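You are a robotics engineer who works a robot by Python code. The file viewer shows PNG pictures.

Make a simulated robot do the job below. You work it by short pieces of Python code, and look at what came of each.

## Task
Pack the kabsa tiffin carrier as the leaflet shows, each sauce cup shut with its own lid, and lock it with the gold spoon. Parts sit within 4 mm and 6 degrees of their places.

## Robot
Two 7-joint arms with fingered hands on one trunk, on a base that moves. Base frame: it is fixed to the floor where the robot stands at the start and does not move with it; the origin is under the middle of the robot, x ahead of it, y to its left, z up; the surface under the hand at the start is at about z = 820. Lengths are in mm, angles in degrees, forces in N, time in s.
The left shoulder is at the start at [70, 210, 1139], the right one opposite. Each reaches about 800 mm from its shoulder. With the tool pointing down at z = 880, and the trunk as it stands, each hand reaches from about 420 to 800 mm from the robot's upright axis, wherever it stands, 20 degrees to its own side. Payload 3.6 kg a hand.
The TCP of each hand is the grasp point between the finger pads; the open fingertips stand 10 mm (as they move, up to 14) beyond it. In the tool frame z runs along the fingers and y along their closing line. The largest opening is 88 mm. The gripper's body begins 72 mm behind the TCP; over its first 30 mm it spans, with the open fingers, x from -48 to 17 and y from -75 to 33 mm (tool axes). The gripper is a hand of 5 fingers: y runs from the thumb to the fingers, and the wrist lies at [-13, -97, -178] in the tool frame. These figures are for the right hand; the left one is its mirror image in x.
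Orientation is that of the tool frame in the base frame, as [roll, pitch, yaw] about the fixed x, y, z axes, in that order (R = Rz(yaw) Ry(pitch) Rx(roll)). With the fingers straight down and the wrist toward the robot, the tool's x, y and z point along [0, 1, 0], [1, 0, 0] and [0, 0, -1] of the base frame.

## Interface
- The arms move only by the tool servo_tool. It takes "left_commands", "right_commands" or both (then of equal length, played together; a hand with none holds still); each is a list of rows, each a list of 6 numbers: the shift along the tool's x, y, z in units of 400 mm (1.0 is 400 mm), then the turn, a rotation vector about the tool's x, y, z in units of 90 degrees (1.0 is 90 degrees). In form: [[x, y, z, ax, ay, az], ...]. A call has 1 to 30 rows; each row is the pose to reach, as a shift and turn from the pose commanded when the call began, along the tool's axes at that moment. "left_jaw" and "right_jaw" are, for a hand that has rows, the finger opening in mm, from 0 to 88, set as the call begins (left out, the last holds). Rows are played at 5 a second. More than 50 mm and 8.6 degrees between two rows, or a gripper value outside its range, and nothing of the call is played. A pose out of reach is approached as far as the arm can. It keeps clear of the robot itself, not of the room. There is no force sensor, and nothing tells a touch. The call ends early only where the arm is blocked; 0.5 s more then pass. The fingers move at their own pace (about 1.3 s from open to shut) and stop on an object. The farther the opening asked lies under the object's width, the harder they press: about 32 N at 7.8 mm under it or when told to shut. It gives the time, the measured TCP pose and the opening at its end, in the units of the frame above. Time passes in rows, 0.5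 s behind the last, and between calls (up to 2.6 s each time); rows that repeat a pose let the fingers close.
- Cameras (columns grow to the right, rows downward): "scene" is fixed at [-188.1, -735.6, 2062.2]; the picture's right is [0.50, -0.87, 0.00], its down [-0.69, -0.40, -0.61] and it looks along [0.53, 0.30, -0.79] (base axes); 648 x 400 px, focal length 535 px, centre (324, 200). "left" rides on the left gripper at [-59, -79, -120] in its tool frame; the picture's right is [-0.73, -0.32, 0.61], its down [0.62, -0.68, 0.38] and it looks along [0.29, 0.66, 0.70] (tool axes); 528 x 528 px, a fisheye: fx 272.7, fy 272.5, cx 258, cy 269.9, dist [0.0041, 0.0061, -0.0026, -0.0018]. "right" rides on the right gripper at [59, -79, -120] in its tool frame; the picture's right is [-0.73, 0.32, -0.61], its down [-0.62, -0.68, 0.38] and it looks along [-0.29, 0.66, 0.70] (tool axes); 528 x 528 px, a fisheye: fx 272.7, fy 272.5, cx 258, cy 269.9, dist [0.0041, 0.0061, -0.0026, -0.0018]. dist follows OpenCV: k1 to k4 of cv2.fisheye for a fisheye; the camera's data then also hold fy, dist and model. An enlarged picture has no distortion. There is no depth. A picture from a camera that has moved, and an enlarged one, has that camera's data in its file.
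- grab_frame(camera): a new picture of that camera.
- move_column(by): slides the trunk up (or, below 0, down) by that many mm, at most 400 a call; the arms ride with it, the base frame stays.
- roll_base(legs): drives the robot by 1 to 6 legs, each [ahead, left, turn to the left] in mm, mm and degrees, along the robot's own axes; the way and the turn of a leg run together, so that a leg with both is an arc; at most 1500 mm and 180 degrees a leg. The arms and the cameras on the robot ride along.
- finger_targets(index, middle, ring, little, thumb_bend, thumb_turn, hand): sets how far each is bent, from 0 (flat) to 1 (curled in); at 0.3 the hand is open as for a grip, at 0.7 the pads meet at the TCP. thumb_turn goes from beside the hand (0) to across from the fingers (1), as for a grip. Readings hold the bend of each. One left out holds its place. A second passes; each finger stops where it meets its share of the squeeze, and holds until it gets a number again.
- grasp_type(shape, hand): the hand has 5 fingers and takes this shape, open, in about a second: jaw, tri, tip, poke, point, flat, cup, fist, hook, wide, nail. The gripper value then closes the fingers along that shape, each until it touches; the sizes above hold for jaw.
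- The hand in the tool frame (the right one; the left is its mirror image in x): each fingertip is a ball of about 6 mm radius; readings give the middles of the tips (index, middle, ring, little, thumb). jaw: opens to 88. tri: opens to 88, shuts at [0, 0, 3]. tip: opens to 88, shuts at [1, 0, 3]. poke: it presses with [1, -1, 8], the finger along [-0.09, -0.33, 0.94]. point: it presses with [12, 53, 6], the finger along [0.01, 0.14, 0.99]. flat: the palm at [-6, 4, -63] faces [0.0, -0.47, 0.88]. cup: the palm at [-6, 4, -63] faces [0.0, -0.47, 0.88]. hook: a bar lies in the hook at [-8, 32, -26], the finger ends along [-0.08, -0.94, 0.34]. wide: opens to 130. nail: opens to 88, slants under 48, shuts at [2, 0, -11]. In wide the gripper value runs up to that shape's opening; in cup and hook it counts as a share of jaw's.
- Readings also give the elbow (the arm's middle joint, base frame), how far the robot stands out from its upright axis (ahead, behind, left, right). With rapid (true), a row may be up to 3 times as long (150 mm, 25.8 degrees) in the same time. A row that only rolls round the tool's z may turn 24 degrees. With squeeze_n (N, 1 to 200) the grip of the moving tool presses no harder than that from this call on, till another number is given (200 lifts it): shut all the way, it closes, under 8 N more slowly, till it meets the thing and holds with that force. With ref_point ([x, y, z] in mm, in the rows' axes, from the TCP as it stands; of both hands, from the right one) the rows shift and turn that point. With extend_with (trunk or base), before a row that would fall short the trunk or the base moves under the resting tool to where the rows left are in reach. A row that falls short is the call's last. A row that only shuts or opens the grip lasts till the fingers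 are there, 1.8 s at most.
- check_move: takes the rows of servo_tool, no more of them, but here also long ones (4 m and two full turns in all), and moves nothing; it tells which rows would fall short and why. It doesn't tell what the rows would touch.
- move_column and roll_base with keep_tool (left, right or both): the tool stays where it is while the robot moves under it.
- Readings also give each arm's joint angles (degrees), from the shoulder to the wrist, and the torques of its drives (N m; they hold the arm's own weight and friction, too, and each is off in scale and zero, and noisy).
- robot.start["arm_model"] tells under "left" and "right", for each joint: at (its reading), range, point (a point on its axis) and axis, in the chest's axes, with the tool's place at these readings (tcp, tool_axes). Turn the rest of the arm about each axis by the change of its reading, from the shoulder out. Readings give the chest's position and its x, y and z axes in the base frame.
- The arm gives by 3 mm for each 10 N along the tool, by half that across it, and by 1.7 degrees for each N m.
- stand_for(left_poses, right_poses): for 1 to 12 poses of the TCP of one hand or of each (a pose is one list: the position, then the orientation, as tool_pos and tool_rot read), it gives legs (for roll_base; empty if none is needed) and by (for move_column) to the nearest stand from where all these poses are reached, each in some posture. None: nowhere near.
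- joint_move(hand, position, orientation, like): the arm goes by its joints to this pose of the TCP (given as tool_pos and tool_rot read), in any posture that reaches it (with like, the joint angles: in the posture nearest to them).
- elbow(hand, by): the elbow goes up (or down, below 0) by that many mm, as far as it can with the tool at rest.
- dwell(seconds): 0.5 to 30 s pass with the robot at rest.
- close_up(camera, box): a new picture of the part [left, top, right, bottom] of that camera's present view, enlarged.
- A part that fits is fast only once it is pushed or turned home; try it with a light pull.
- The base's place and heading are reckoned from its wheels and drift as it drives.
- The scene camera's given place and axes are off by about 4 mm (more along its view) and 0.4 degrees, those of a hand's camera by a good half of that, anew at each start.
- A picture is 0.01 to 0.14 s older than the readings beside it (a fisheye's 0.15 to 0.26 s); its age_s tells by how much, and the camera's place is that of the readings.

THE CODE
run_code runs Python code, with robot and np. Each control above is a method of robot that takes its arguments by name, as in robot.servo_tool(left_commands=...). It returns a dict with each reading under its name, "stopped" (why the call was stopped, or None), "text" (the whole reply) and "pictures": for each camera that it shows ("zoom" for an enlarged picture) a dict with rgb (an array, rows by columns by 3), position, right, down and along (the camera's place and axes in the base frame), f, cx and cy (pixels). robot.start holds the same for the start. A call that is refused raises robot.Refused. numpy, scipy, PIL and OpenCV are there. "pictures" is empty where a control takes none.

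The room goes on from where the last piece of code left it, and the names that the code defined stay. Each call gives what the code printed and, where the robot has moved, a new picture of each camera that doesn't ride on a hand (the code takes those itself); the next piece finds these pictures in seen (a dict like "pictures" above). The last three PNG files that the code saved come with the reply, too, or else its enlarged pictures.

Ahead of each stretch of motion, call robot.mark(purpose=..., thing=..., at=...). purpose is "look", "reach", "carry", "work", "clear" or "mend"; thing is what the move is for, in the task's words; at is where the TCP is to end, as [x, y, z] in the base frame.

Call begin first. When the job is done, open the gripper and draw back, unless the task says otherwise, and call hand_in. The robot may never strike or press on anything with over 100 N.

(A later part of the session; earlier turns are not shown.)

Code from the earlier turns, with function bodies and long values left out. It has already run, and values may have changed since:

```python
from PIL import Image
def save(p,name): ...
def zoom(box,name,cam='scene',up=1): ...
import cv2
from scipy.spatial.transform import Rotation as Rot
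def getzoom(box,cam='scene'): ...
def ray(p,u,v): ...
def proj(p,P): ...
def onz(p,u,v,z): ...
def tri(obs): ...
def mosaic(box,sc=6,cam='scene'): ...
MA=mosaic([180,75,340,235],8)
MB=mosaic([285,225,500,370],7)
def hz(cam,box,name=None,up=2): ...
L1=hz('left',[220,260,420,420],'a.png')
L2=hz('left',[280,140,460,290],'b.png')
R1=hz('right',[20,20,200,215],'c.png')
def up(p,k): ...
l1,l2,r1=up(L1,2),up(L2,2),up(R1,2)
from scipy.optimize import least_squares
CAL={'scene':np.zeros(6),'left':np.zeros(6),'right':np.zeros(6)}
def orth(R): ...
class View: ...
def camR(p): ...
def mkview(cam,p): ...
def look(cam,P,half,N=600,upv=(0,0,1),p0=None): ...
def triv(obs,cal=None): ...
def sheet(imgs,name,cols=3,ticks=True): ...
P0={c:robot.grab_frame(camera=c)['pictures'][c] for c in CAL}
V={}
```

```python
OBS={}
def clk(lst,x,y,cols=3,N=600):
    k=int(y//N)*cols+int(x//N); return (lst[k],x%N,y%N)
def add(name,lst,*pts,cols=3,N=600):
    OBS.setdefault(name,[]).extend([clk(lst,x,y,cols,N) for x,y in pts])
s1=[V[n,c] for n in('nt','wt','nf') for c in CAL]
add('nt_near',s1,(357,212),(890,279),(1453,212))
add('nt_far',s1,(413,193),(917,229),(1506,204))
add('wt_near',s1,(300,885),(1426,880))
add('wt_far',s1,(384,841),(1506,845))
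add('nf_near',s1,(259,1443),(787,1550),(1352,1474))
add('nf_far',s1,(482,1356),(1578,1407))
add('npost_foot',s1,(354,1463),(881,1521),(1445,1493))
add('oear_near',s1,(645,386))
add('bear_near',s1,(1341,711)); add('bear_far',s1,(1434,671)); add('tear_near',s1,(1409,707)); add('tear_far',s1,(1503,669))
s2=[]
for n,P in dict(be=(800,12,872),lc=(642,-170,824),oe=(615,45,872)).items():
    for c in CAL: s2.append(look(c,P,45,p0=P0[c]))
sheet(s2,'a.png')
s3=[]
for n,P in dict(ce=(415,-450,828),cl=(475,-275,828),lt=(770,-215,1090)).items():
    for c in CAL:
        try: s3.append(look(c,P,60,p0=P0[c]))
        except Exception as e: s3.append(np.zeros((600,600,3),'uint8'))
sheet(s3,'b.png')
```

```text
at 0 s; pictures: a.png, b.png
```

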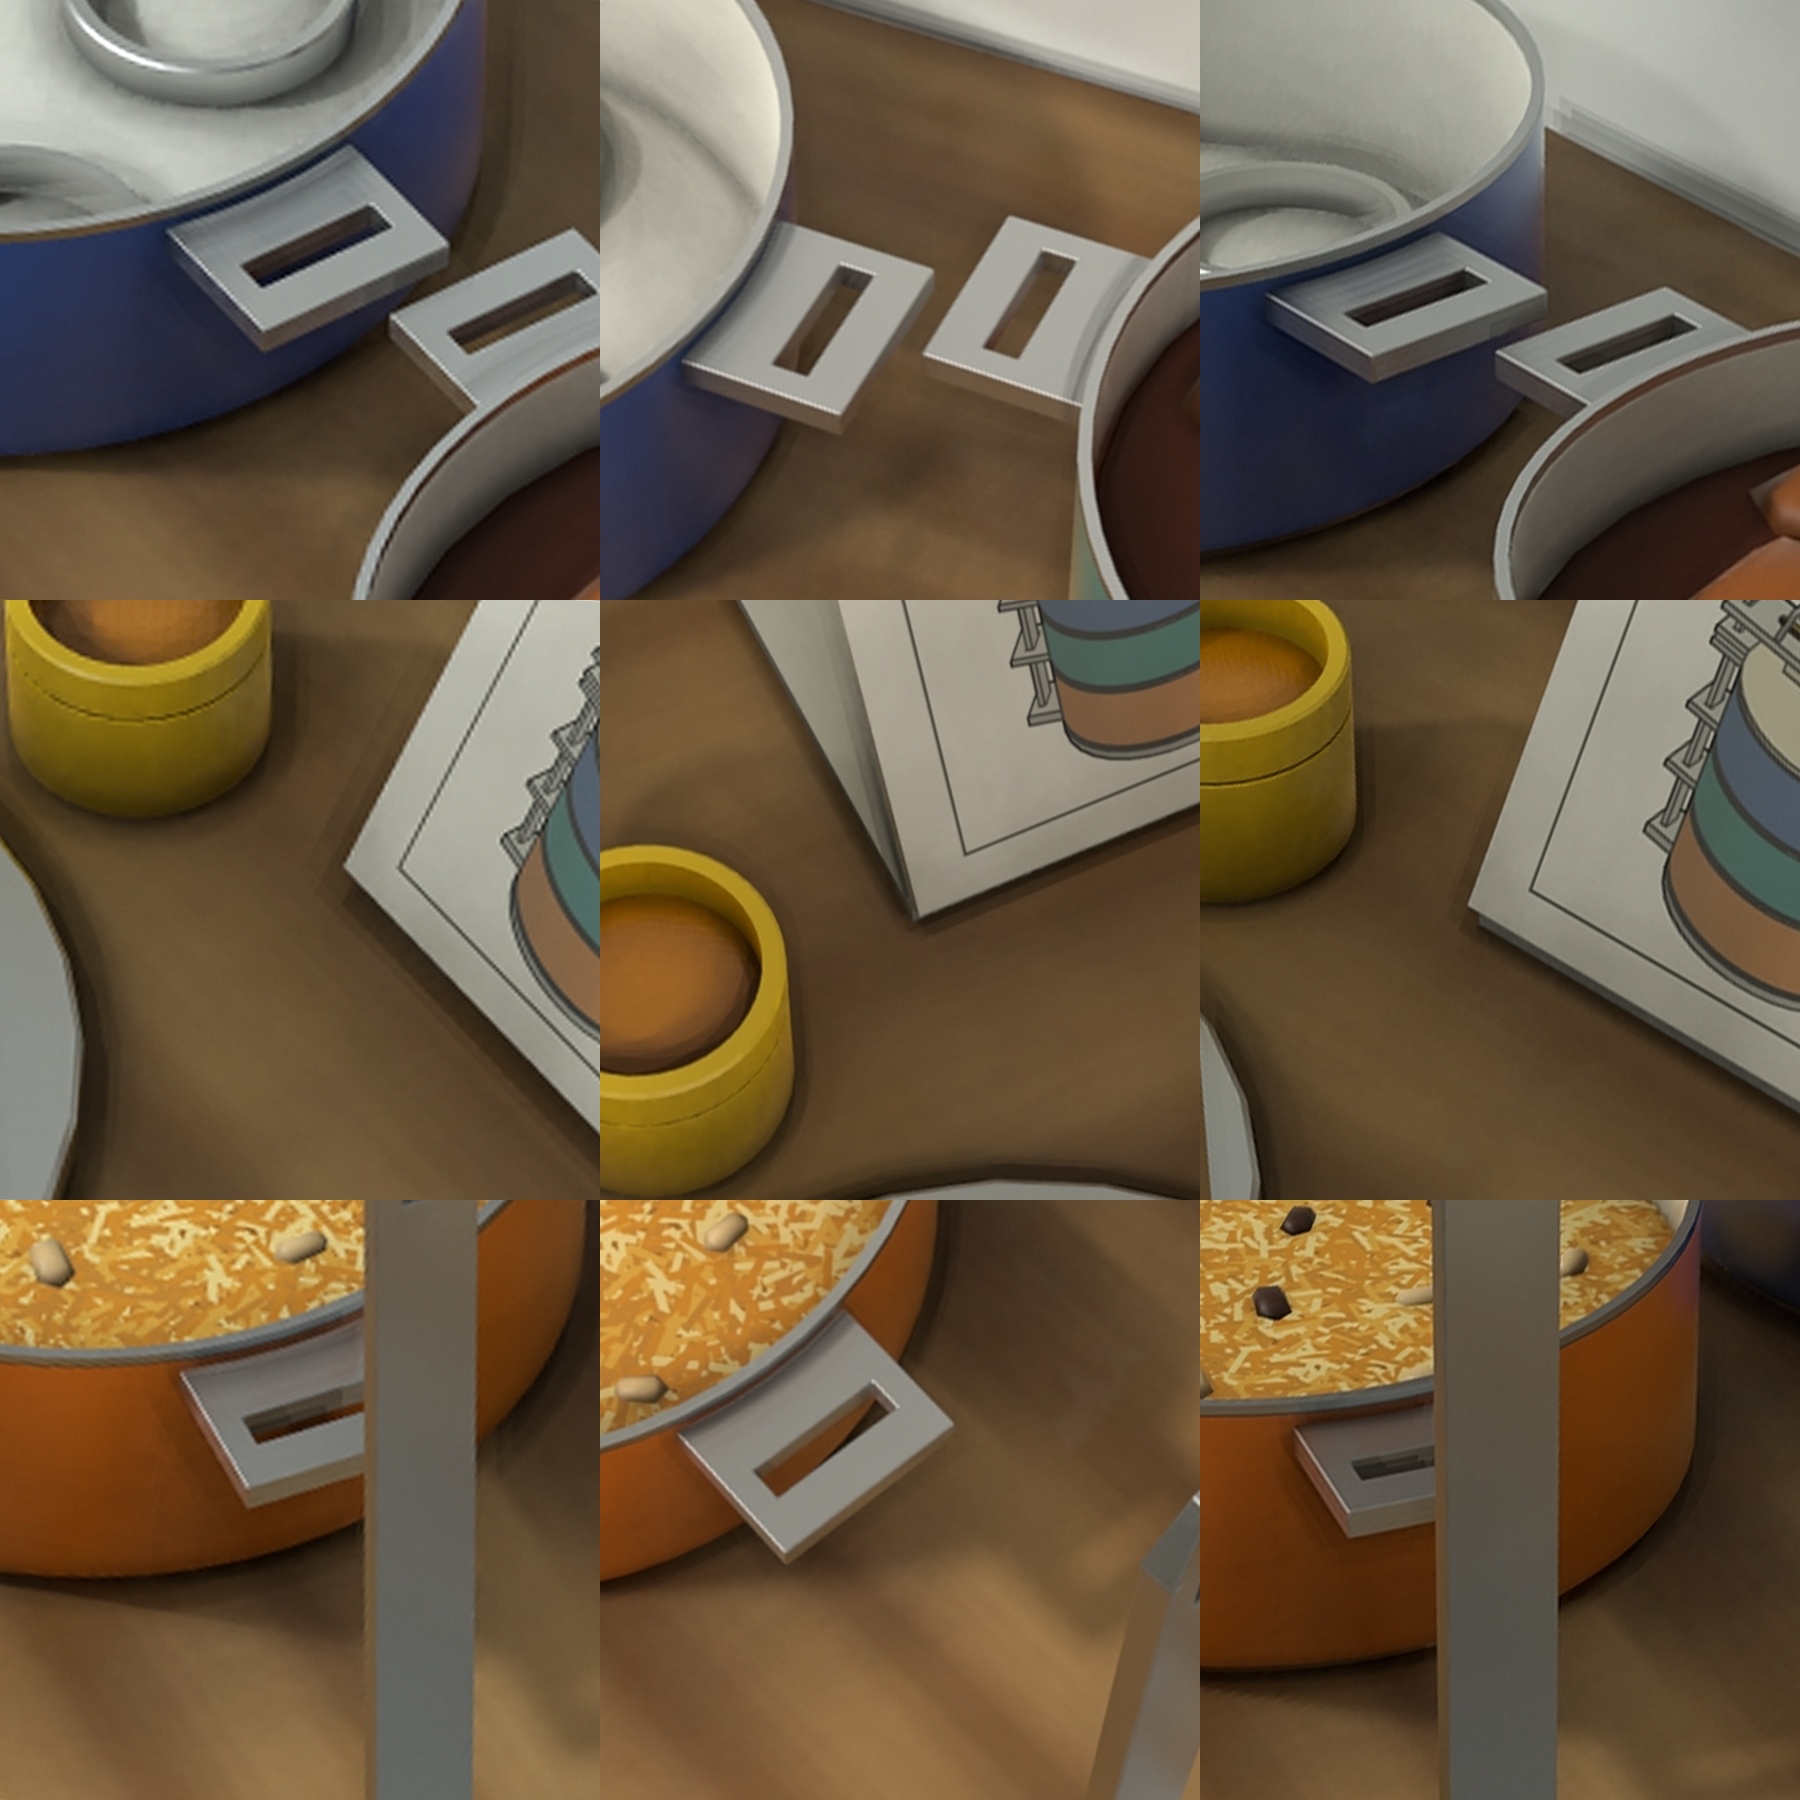

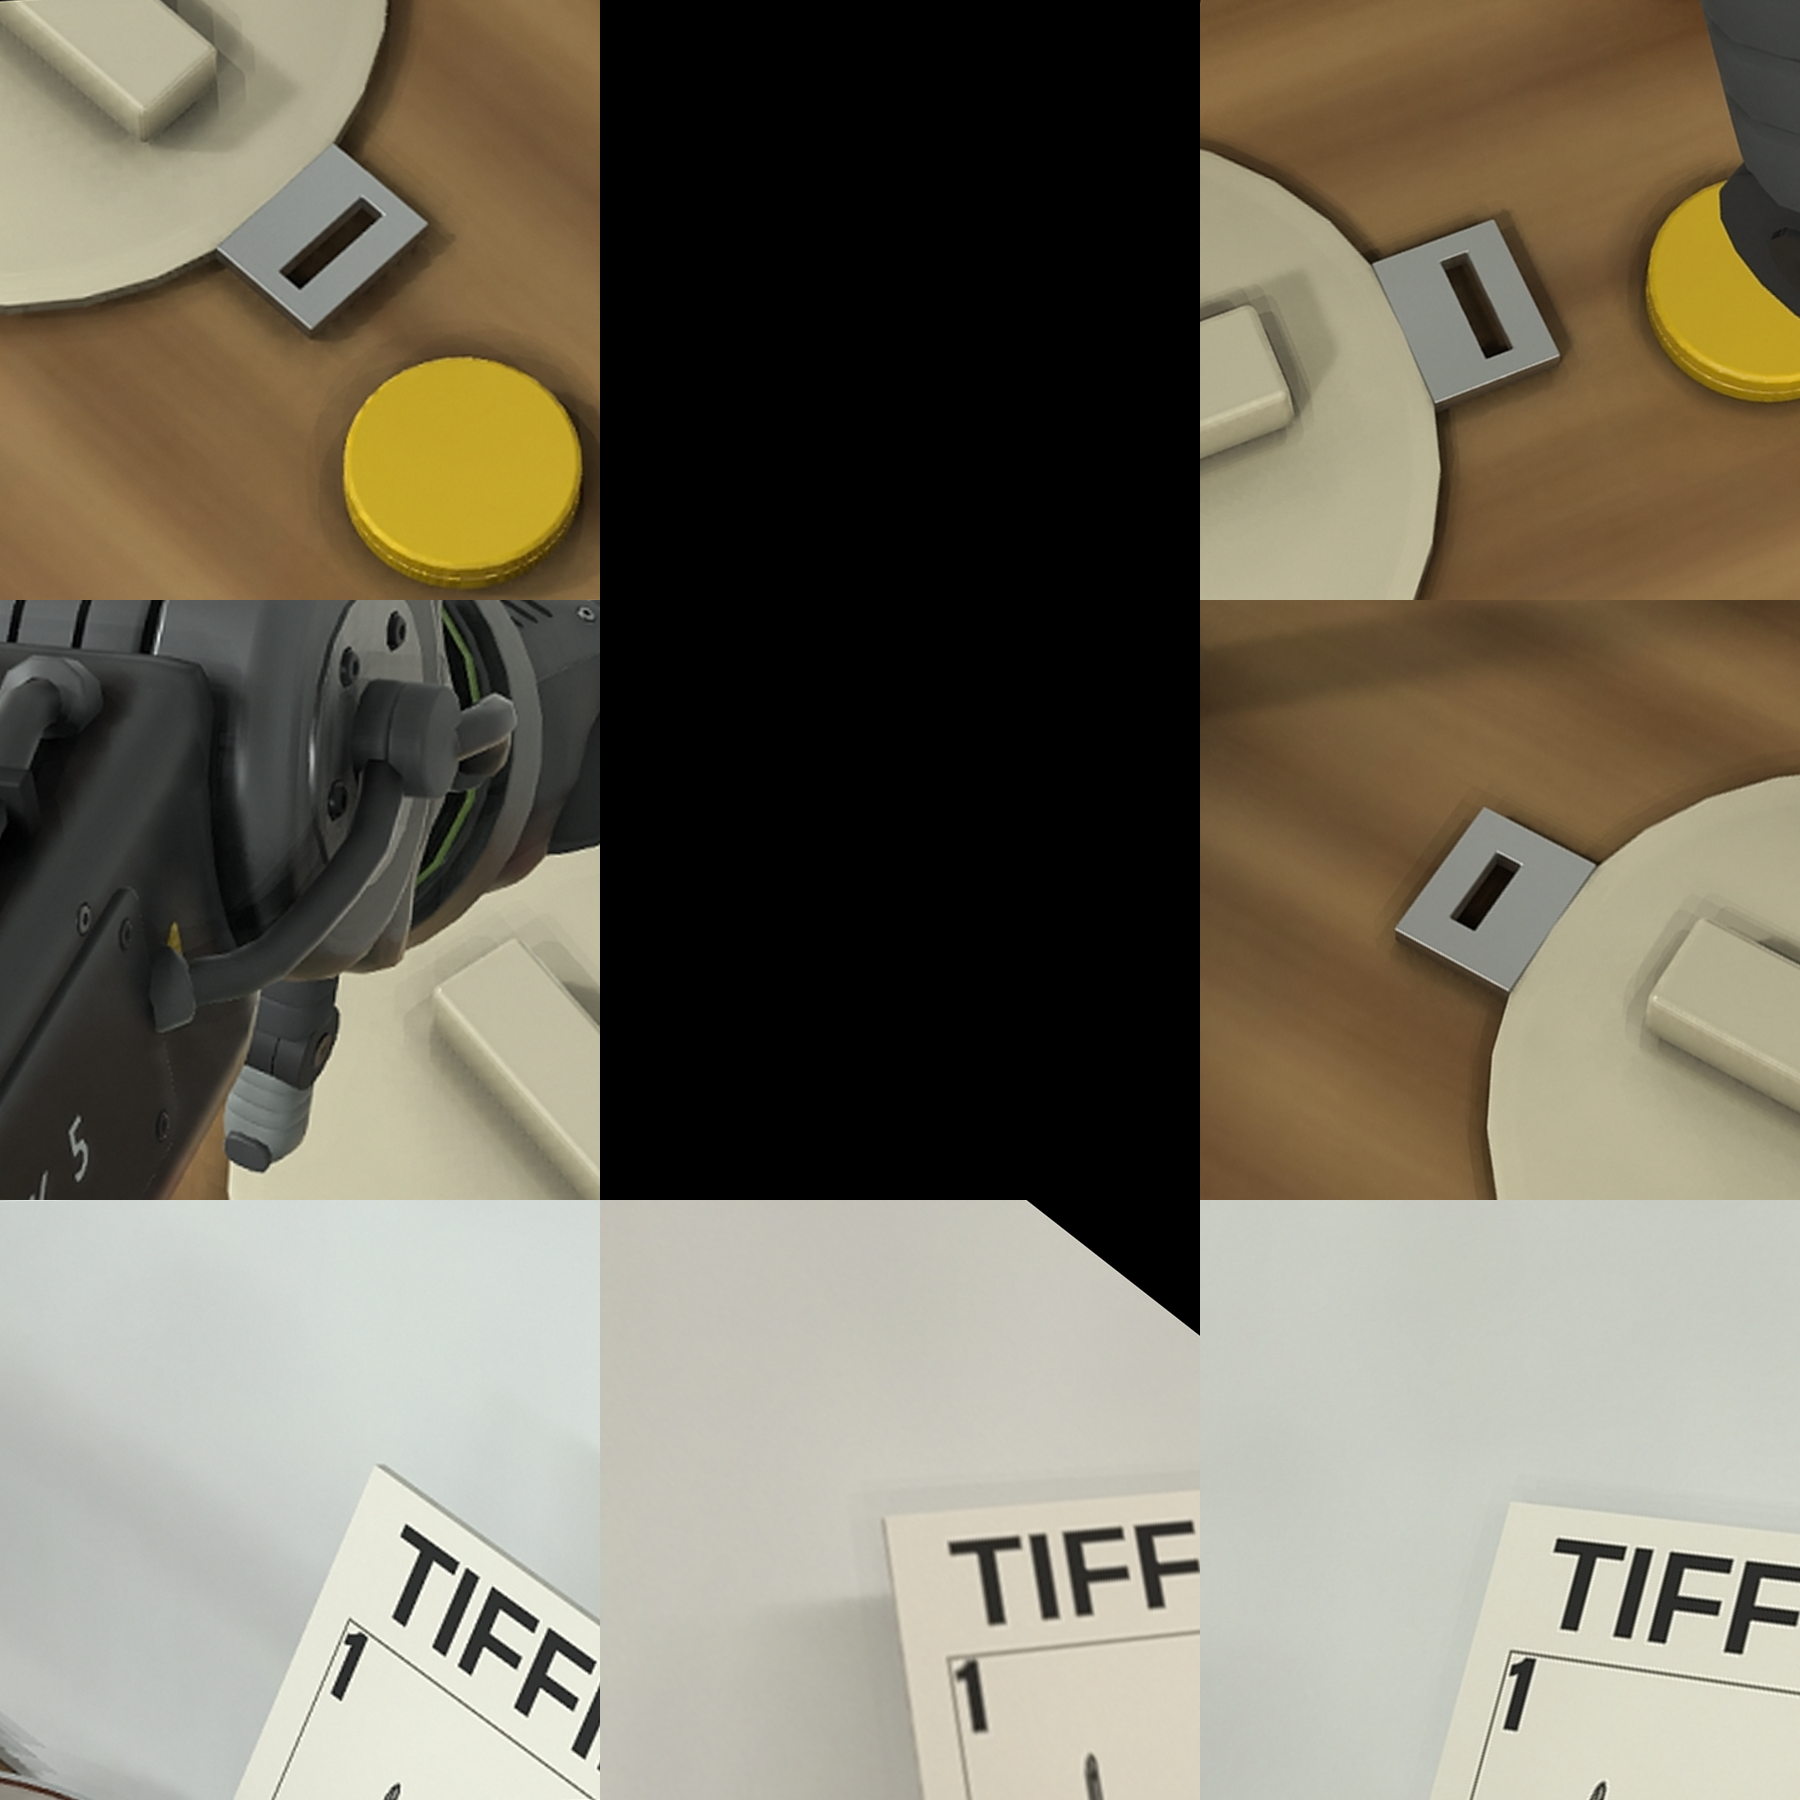

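```python
add('bear_near',s2,(263,333),(842,415),(1372,361)); add('bear_far',s2,(448,243),(934,270),(1547,296))
add('tear_near',s2,(390,318),(923,353),(1497,353)); add('tear_far',s2,(573,228),(1009,215),(1665,288))
add('leaf_bl',s2,(400,868),(966,854),(1531,890))
add('oear_near',s2,(248,1491),(786,1552),(1348,1521)); add('oear_far',s2,(954,1424))
add('cear_near',s3,(311,330),(1560,355)); add('cear_far',s3,(428,224),(1494,220))
add('leaf_tl',s3,(350,1619),(947,1658),(1510,1651)); add('leaf_top',s3,(376,1467),(884,1518),(1511,1502))
SAMEZ=[['nt_near','nt_far','wt_near','wt_far'],['bear_near','bear_far','tear_near','tear_far','oear_near','oear_far'],['cear_near','cear_far'],['nf_near','nf_far','npost_foot']]
def bundle(verbose=True):
    global PT
    names=[n for n in OBS if len({tuple(np.round(v.pos0)) for v,_,_ in OBS[n]})>1]
    X0=np.array([triv(OBS[n])[0] for n in names]); cams=list(CAL)
    def un(x): return {c:x[6*i:6*i+6] for i,c in enumerate(cams)}, x[18:].reshape(-1,3)
    def res(x):
        cal,X=un(x); r=[]
        for n,P in zip(names,X):
            for v,u,w in OBS[n]:
                D=np.linalg.norm(P-v.pos0); r+=list((v.proj(P,cal)-[u,w])/v.f*D/0.35)
        r+=list(cal['scene']/[4,4,7,.4,.4,.4])
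        for c in('left','right'): r+=list(cal[c]/[2,2,2.5,.22,.22,.22])
        for g in SAMEZ:
            z=np.array([X[names.index(n),2] for n in g if n in names])
            if len(z)>1: r+=list((z-z.mean())/0.3)
        return np.array(r)
    s=least_squares(res,np.r_[np.concatenate([CAL[c] for c in cams]),X0.ravel()],loss='soft_l1')
    cal,X=un(s.x); CAL.update({c:cal[c].copy() for c in cams}); PT=dict(zip(names,X))
    sd=np.sqrt(np.diag(np.linalg.inv(s.jac.T@s.jac)))
    if verbose:
        for i,c in enumerate(cams): print(c,np.round(CAL[c],2).tolist(),np.round(sd[6*i:6*i+6],2).tolist())
        for i,n in enumerate(names): print(n,PT[n],triv(OBS[n])[1],sd[18+3*i:21+3*i])
bundle()
```

```text
scene [-1.86, 1.06, -0.75, -0.19, -0.24, -0.22] [3.43, 2.94, 5.9, 0.13, 0.15, 0.15]
left [-0.37, 0.27, -3.05, 0.21, 0.01, -0.1] [1.71, 1.62, 3.71, 0.17, 0.16, 0.16]
right [0.2, -0.27, 4.14, 0.06, 0.16, 0.04] [1.57, 1.6, 3.17, 0.14, 0.15, 0.14]
nt_near [ 565.1   -7.8 1021.5] [0.06, 0.08, 0.02] [3.3 2.  3.3]
nt_far [ 572.7  -10.3 1021.5] [0.3, 0.07, 0.32] [3.3 2.  3.3]
wt_near [ 503.9 -180.1 1021.5] [0.17, 0.17] [3.1 1.6 3.3]
wt_far [ 516.7 -184.1 1021.5] [0.29, 0.29] [3.1 1.6 3.3]
nf_near [555.5   2.5 829.5] [0.13, 0.08, 0.18] [3.4 2.2 4.2]
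nf_far [587.1  -8.4 829.6] [0.01, 0.01] [3.6 2.2 4.2]
npost_foot [561.4  -9.3 829.7] [0.08, 0.32, 0.25] [3.4 2.1 4.2]
oear_near [601.   56.7 867.6] [0.22, 0.26, 0.24, 0.24] [3.5 2.4 4.1]
bear_near [781.3  17.7 867.8] [0.05, 0.13, 0.19, 0.1] [4.5 2.4 4.1]
bear_far [813.3   7.3 867.9] [0.47, 0.2, 0.12, 0.46] [4.7 2.4 4.2]
tear_near [796.    5.4 866.8] [0.16, 0.33, 0.21, 0.26] [4.6 2.4 4.2]
tear_far [828.1  -5.  866.8] [0.66, 0.21, 0.24, 0.3] [4.8 2.4 4.2]
leaf_bl [ 636.4 -180.7  835.2] [0.1, 0.15, 0.07] [3.7 1.9 4.1]
cear_near [ 401.3 -451.9  827.2] [0.02, 0.02] [2.9 2.3 4.1]
cear_far [ 433.1 -462.7  827.2] [0.15, 0.15] [3.  2.3 4.1]
leaf_tl [ 759.8 -221.9 1061.1] [0.14, 0.05, 0.16] [4.1 1.8 3.2]
leaf_top [ 777.1 -218.3 1087.3] [0.22, 0.12, 0.24] [4.2 1.9 3.1]
at 0 s; pictures: none, as the robot has not moved
```

```python
def ortho(v,C,half,yaw=0,N=600,grid=10,ex=None,ey=None):
    "plane view about C; picture up = ex (default: heading yaw), picture left = ey"
    a=np.radians(yaw)
    if ex is None: ex=np.array([np.cos(a),np.sin(a),0]); ey=np.array([-np.sin(a),np.cos(a),0])
    s=2*half/N; jj,ii=np.meshgrid(np.arange(N),np.arange(N))
    P=np.array(C,float)+((N/2-ii)*s)[...,None]*ex+((N/2-jj)*s)[...,None]*ey
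    uv=v.proj(P).astype('float32'); im=cv2.remap(v.img,uv[...,0],uv[...,1],cv2.INTER_CUBIC)
    if grid:
        for g in np.arange(-(half//grid)*grid,half+1e-6,grid):
            k=int(round(N/2+g/s)); c=(255,255,0) if abs(g)<1e-6 else (0,255,255)
            cv2.line(im,(k,0),(k,8),c,1); cv2.line(im,(0,k),(8,k),c,1)
        cv2.drawMarker(im,(N//2,N//2),(255,0,255),cv2.MARKER_CROSS,14,1)
    o=Ortho(); o.img=im; o.C=np.array(C,float); o.ex=ex; o.ey=ey; o.s=s; o.N=N; o.v=v
    return o
class Ortho(View):
    def __init__(s): pass
    def w(s,x,y): return s.C+(s.N/2-y%s.N)*s.s*s.ex+(s.N/2-x%s.N)*s.s*s.ey
    def proj(s,P,cal=None):
        o,_=s.v.pose(); P=np.atleast_2d(P); n=np.cross(s.ex,s.ey); d=P-o; Q=o+d*(((s.C-o)@n)/(d@n))[:,None]-s.C
        return np.stack([s.N/2-Q@s.ey/s.s,s.N/2-Q@s.ex/s.s],-1)
TY=-18.7
eu=np.array([np.cos(np.radians(TY)),np.sin(np.radians(TY)),0]); ev=np.array([-eu[1],eu[0],0]); ez=np.array([0,0,1.])
F=np.array([539.6,-95.6,0])
def T(u,v,z=0): return F+u*eu+v*ev+z*ez
def iT(P): P=np.array(P,float); return np.stack([(P-F)@eu,(P-F)@ev,P[...,2]],-1)
vo=look('scene',(650,135,870),115,N=900,p0=P0['scene']); vb=look('scene',(828,105,870),115,N=900,p0=P0['scene']); vt=look('left',(780,-95,870),115,N=900,p0=P0['left']); vf=look('scene',(540,-95,830),115,N=900,p0=P0['scene'])
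oo=[ortho(vo,(650,135,868),112.5,TY,900),ortho(vb,(828,105,868),112.5,TY,900),ortho(vt,(780,-95,867),112.5,TY,900),ortho(vf,T(0,0,829.6),112.5,TY,900)]
sheet(oo,'a.png',2)
```

```text
at 0 s; pictures: a.png
```

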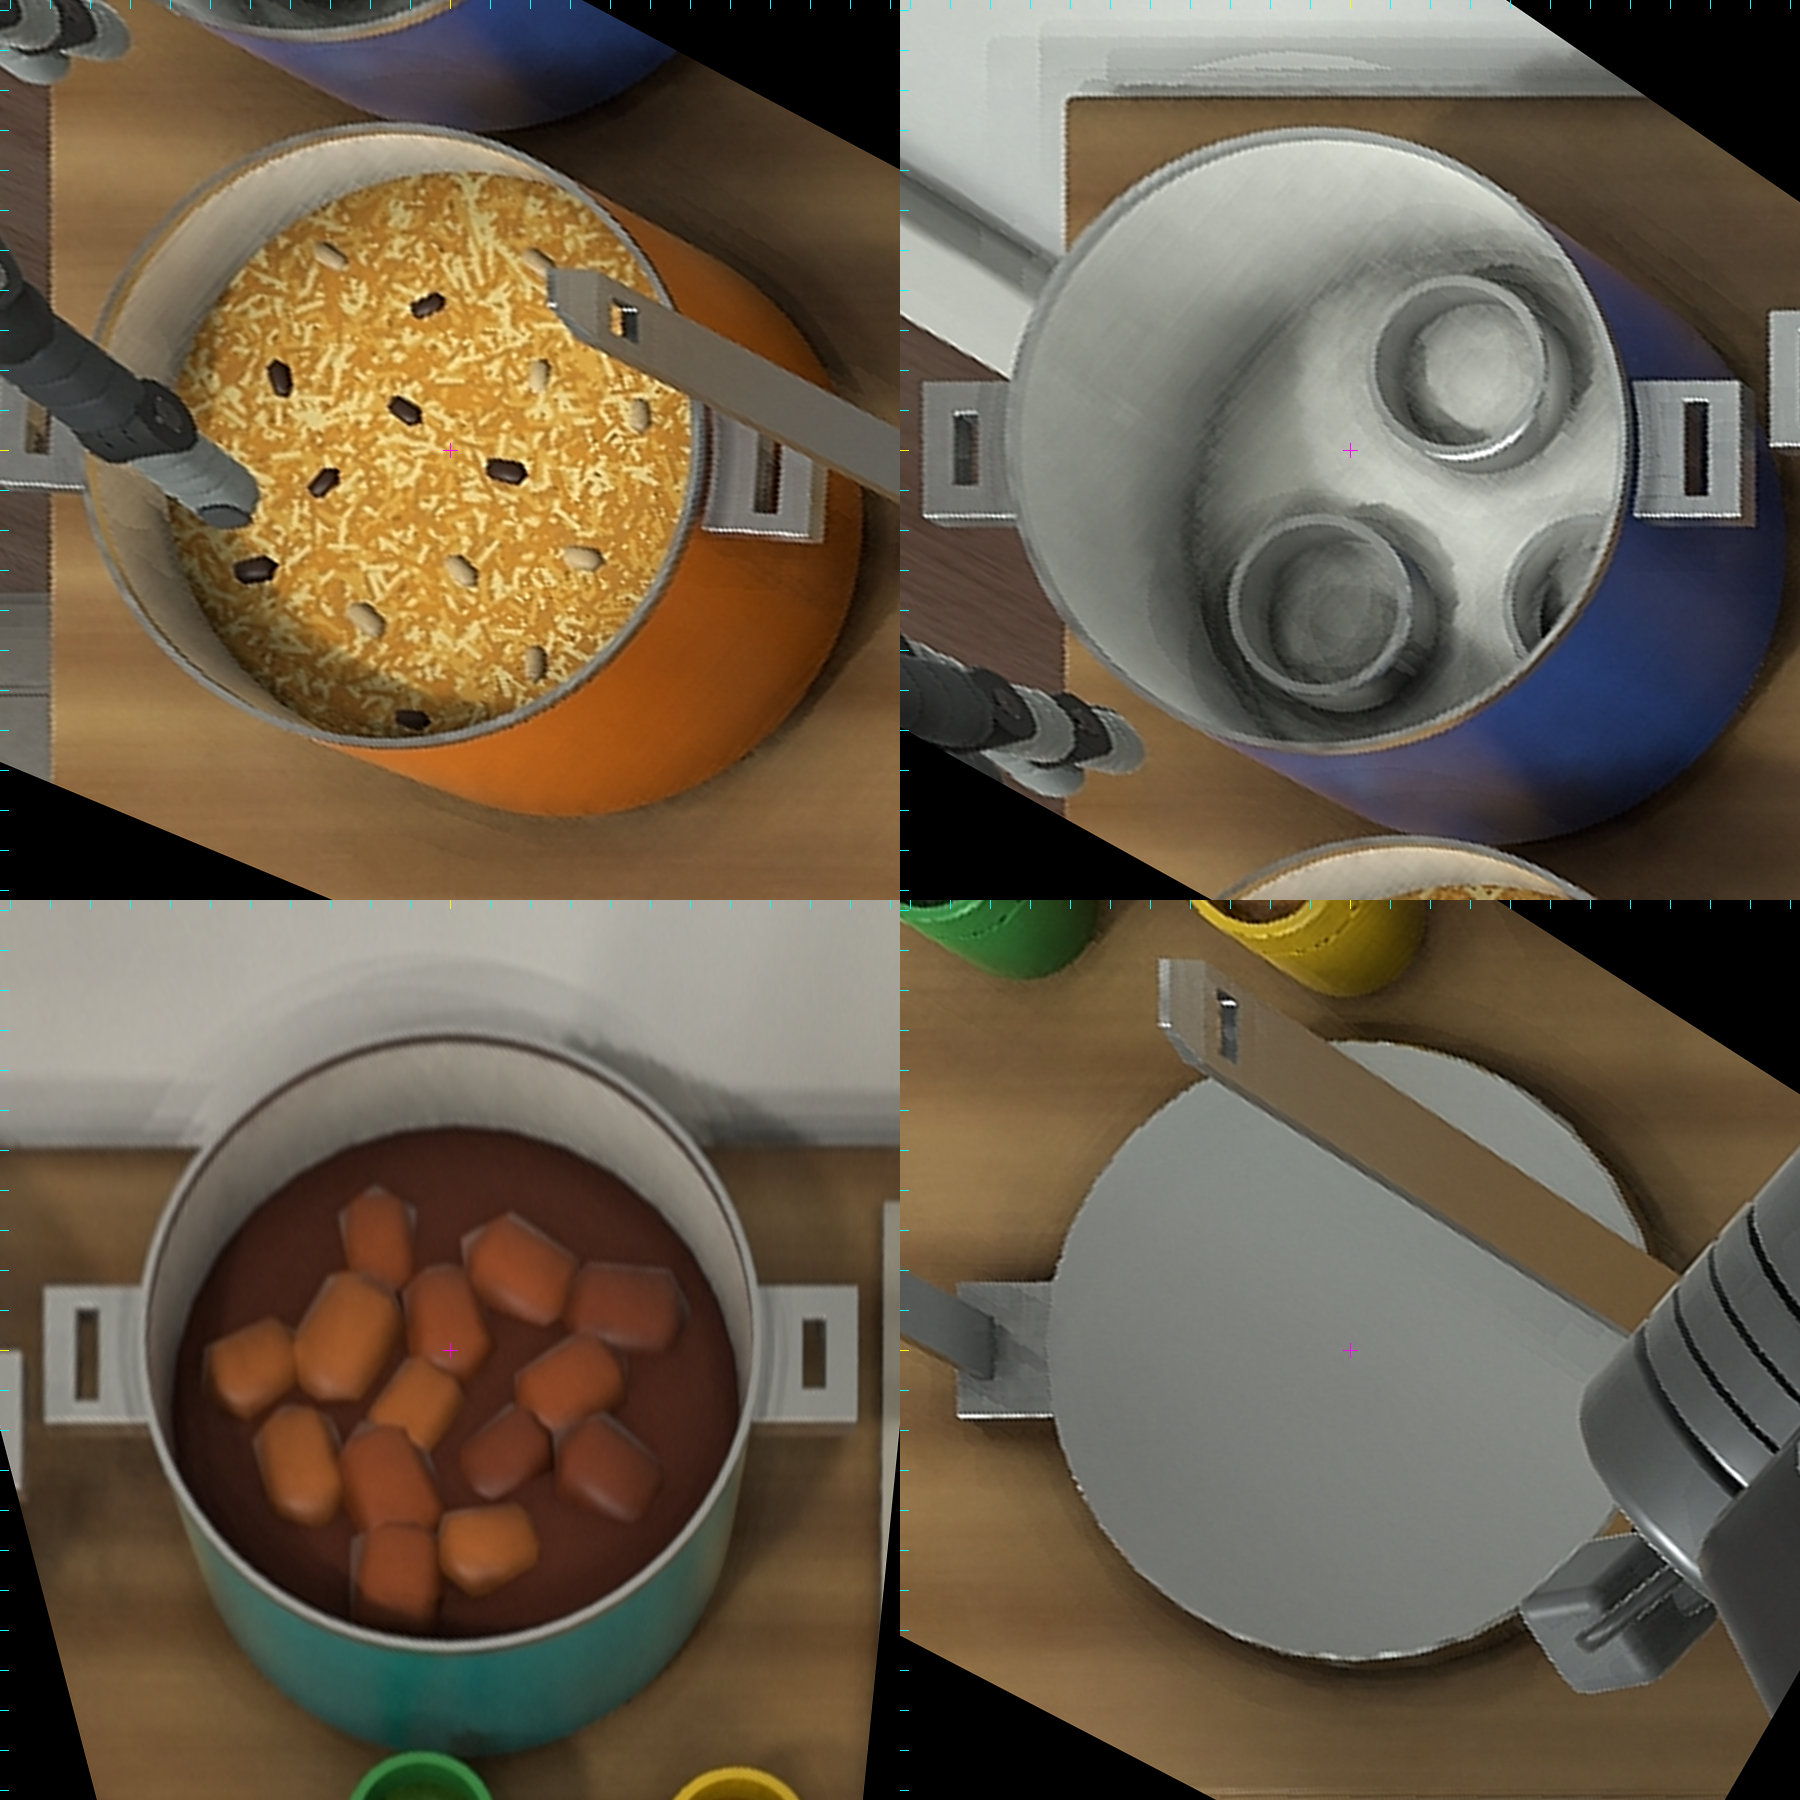

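```python
sc=mkview('scene',MB); sa=mkview('scene',MA)
print('orange',iT((oo[0].w(36,420)+oo[0].w(767,470))/2),'blue',iT((oo[1].w(965,448)+oo[1].w(1697,447))/2),'teal',iT((oo[2].w(87,1354)+oo[2].w(814,1353))/2))
for n,(u,v,z) in dict(yl=(501,531,835),rl=(588,712,835),gl=(700,863,835),rc=(746,401,857),cover=(277,250,827),h1=(851,539,827),h2=(1187,251,827),sp_tip=(1423,238,838),sp_b=(905,680,838),tab=(835,1010,823),tab2=(1505,380,823),fe=(0,365,823),fe2=(620,1010,823),wall=(1505,320,823),lf_br=(826,378,826)).items(): print(n,iT(sc.onz(u,v,z)))
for n,(u,v,z) in dict(gc=(752,643,857),yc=(878,771,857),fe=(0,715,823),corner=(703,58,823),leg=(108,1078,600)).items(): print(n,iT(sa.onz(u,v,z)))
print('leaf',iT(PT['leaf_top']),iT(PT['leaf_bl']),'robot',iT([0,0,0]))
AM=robot.start['arm_model']
class Arm:
    def __init__(s,h):
        m=AM[h]; s.at=np.array(m['at']); s.rng=np.array(m['range']); s.p=np.array(m['point']); s.a=np.array(m['axis']); s.a/=np.linalg.norm(s.a,axis=1)[:,None]
        s.tcp=np.array(m['tcp']); s.R=orth(np.array(m['tool_axes']).T); s.h=h
    def fk(s,q):
        R=np.eye(3); t=np.zeros(3); pts=[]; ax=[]
        for i in range(7):
            pts.append(R@s.p[i]+t); ax.append(R@s.a[i])
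            a=s.a[i]; th=np.radians(q[i]-s.at[i]); K=np.array([[0,-a[2],a[1]],[a[2],0,-a[0]],[-a[1],a[0],0]])
            Ri=np.eye(3)+np.sin(th)*K+(1-np.cos(th))*K@K
            t=t+R@(s.p[i]-Ri@s.p[i]); R=R@Ri
        return R@s.tcp+t,R@s.R,np.array(pts),np.array(ax)
    def ik(s,P,R,q0,n=60,marg=2):
        q=np.array(q0,float); lo=s.rng[:,0]+marg; hi=s.rng[:,1]-marg; mid=(lo+hi)/2; q=np.clip(q,lo,hi)
        for it in range(n):
            p,r,pts,ax=s.fk(q); e=np.r_[(P-p)/300,Rot.from_matrix(R@r.T).as_rotvec()]
            if np.linalg.norm(e)<5e-4: return q,True
            J=np.vstack([np.cross(ax,p-pts).T/300,ax.T]); w=np.ones(7)
            for k in range(3):
                Jw=J*w; dq=np.degrees(w*(Jw.T@np.linalg.solve(Jw@Jw.T+1e-4*np.eye(6),e)))
                bad=((q<=lo+1e-6)&(dq<0))|((q>=hi-1e-6)&(dq>0))
                if not bad.any(): break
                w[bad]=0
            m=np.abs(dq).max()
            if m>20: dq*=20/m
            q=np.clip(q+dq,lo,hi)
        return q,False
ARM={h:Arm(h) for h in('left','right')}
print({k:v for k,v in robot.start.items() if k not in('pictures','arm_model','text')})
for h in ARM:
    p,r,pts,ax=ARM[h].fk(ARM[h].at); print(h,(pts-p)@r,ax[6]@r)
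```

```text
orange [ 31.9 265.9 868. ] blue [209.5 287.2 868. ] teal [226.6  77.5 867. ]
yl [ -20.1 -426.3  835. ]
rl [ -44.8 -497.   835. ]
gl [ -54.  -561.5  835. ]
rc [  73.9 -454.1  857. ]
cover [  -0.9 -281.3  827. ]
h1 [  76.3 -509.1  827. ]
h2 [ 260.8 -509.6  827. ]
sp_tip [ 326.  -567.5  838. ]
sp_b [  46.2 -562.1  838. ]
tab [ -51.9 -624.8  823. ]
tab2 [ 310.  -623.2  823. ]
fe [-110.5 -249.   823. ]
fe2 [-106.3 -577.5  823. ]
wall [ 330.7 -607.2  823. ]
lf_br [ 117.7 -457.   826. ]
gc [114.2  84.3 857. ]
yc [110.4   3.4 857. ]
fe [-109.4  270.5  823. ]
corner [326.2 397.2 823. ]
leg [-115.7  264.2  600. ]
leaf [ 264.3  -40.1 1087.3] [119.  -49.6 835.2] robot [-541.8  -82.4    0. ]
{'stopped': None, 'time': 0.0, 'left_tool_pos': [567.9, 40.1, 1069.6], 'left_tool_rot': [-179.9, 0.0, 90.1], 'left_finger_gap': 87.8, 'left_shape': 'jaw', 'left_bend': [0.3, 0.3, 0.3, 0.3, 0.3, 0.97], 'left_fingertips': [[-5.3, 48.5, 1.9], [8.9, 49.8, 2.5], [23.1, 50.1, 0.4], [35.2, 48.5, -15.9], [-0.4, -49.6, 1.5]], 'left_joint angles': [107.7, 25.9, -93.0, 96.6, 71.3, -80.9, 72.7], 'left_joint torques': [17.28, 0.61, 8.16, -1.16, -0.35, 0.16, -0.04], 'left_elbow': [344.7, 314.3, 1227.2], 'right_tool_pos': [349.4, -381.4, 1069.4], 'right_tool_rot': [-180.0, -0.1, 90.0], 'right_finger_gap': 87.5, 'right_shape': 'jaw', 'right_bend': [0.3, 0.3, 0.3, 0.3, 0.3, 0.97], 'right_fingertips': [[4.8, 49.7, 2.1], [-9.2, 50.1, 2.6], [-23.5, 50.8, 0.5], [-35.2, 48.5, -15.4], [0.7, -49.8, 0.9]], 'right_joint angles': [35.9, 134.3, -33.8, 136.0, 107.8, -37.8, 23.5], 'right_joint torques': [1.4, 6.74, 4.64, -3.52, -0.13, 0.46, -0.02], 'right_elbow': [-30.0, -441.8, 1318.4], 'trunk travel left (down, up)': [-675.0, 265.0], 'robot x, y, heading': [0.8, -2.5, -0.1], 'stands out': [631.0, 267.0, 378.0,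 515.0], 'chest position': [2.1, -0.8, 1138.4], 'chest axes': [[1.0, 0.0, -0.002], [0.0, 1.0, 0.001], [0.002, -0.001, 1.0]]}
left [[ 102.  -494.8  -68.5]
 [ 169.9 -494.7  -68.6]
 [ 210.1 -415.8  -93.7]
 [ 277.5 -219.2 -155. ]
 [ 199.3 -162.3 -167.9]
 [  12.6  -96.9 -177.8]
 [  12.6  -63.8 -134. ]] [ 0.  -0.6 -0.8]
right [[ 237.7 -277.5  -69.8]
 [ 169.8 -277.5  -69.9]
 [ 103.9 -315.3 -121.9]
 [ -61.1 -376.7 -248.3]
 [ -61.  -279.9 -235.9]
 [ -12.6  -96.9 -177.8]
 [ -12.5  -63.7 -133.9]] [-0.   0.6  0.8]
at 0 s; pictures: none, as the robot has not moved
```

```python
vs=[look('right',(555,45,1115),90,N=900,p0=P0['right']),look('scene',(555,45,1115),90,N=900,p0=P0['scene']),look('scene',(340,-385,1115),90,N=900,p0=P0['scene']),look('left',(560,45,1095),75,N=900,p0=P0['left'])]
sheet(vs,'a.png',2)
```

```text
at 0 s; pictures: a.png
```

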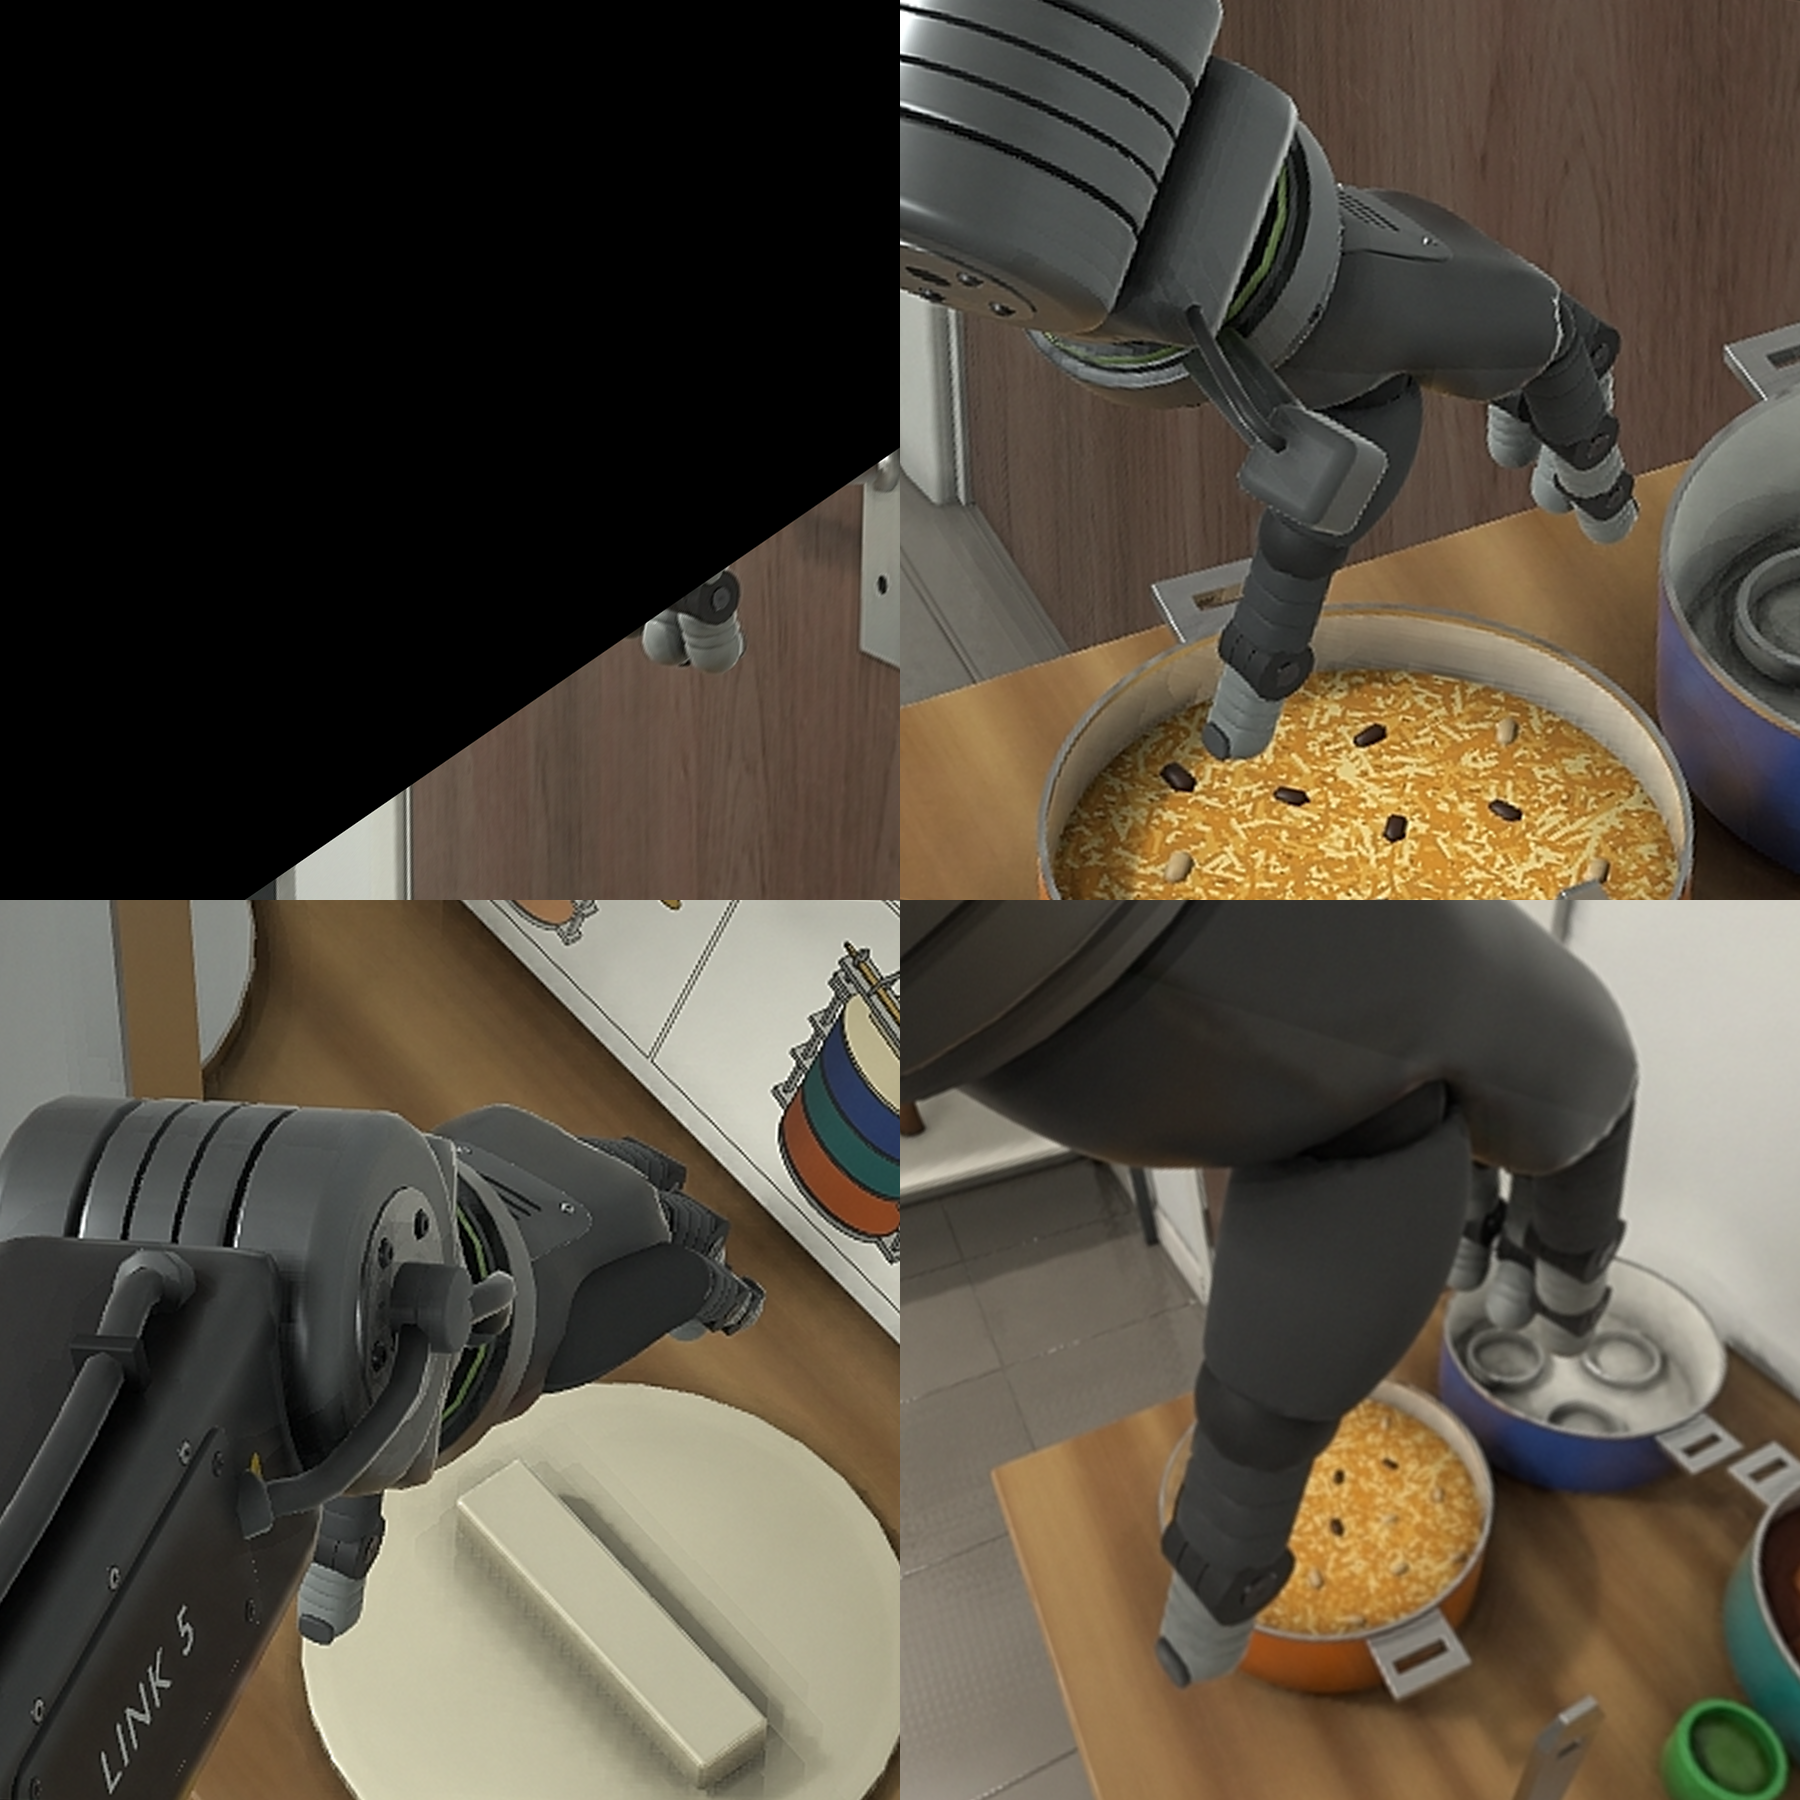

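```python
for z in (150,250,330):
    print(z,[onz(P0['left'],u/2,v/2,z).round() for u,v in[(1040,848),(950,885),(865,950),(853,1010)]],[onz(P0['right'],u/2,v/2,z).round() for u,v in[(0,690),(50,750),(65,790),(10,880)]])
a=look('scene',(150,-150,300),500,N=900,p0=P0['scene']); b=look('right',(330,-200,300),450,N=900,upv=(1,0,0),p0=P0['right']); c=look('left',(330,-100,300),450,N=900,upv=(1,0,0),p0=P0['left'])
sheet([a,b,c],'a.png',3)
```

```text
150 [array([ 195., -180.,  150.]), array([245., -17., 150.]), array([223., 160., 150.]), array([122., 225., 150.])] [array([218., -25., 150.]), array([ 197., -159.,  150.]), array([ 158., -218.,  150.]), array([ -46., -211.,  150.])]
250 [array([ 223., -165.,  250.]), array([269., -18., 250.]), array([249., 143., 250.]), array([158., 201., 250.])] [array([223., -54., 250.]), array([ 205., -175.,  250.]), array([ 168., -228.,  250.]), array([ -16., -222.,  250.])]
330 [array([ 246., -153.,  330.]), array([287., -18., 330.]), array([269., 129., 330.]), array([186., 183., 330.])] [array([227., -77., 330.]), array([ 210., -187.,  330.]), array([ 177., -236.,  330.]), array([   9., -230.,  330.])]
at 0 s; pictures: none, as the robot has not moved
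```

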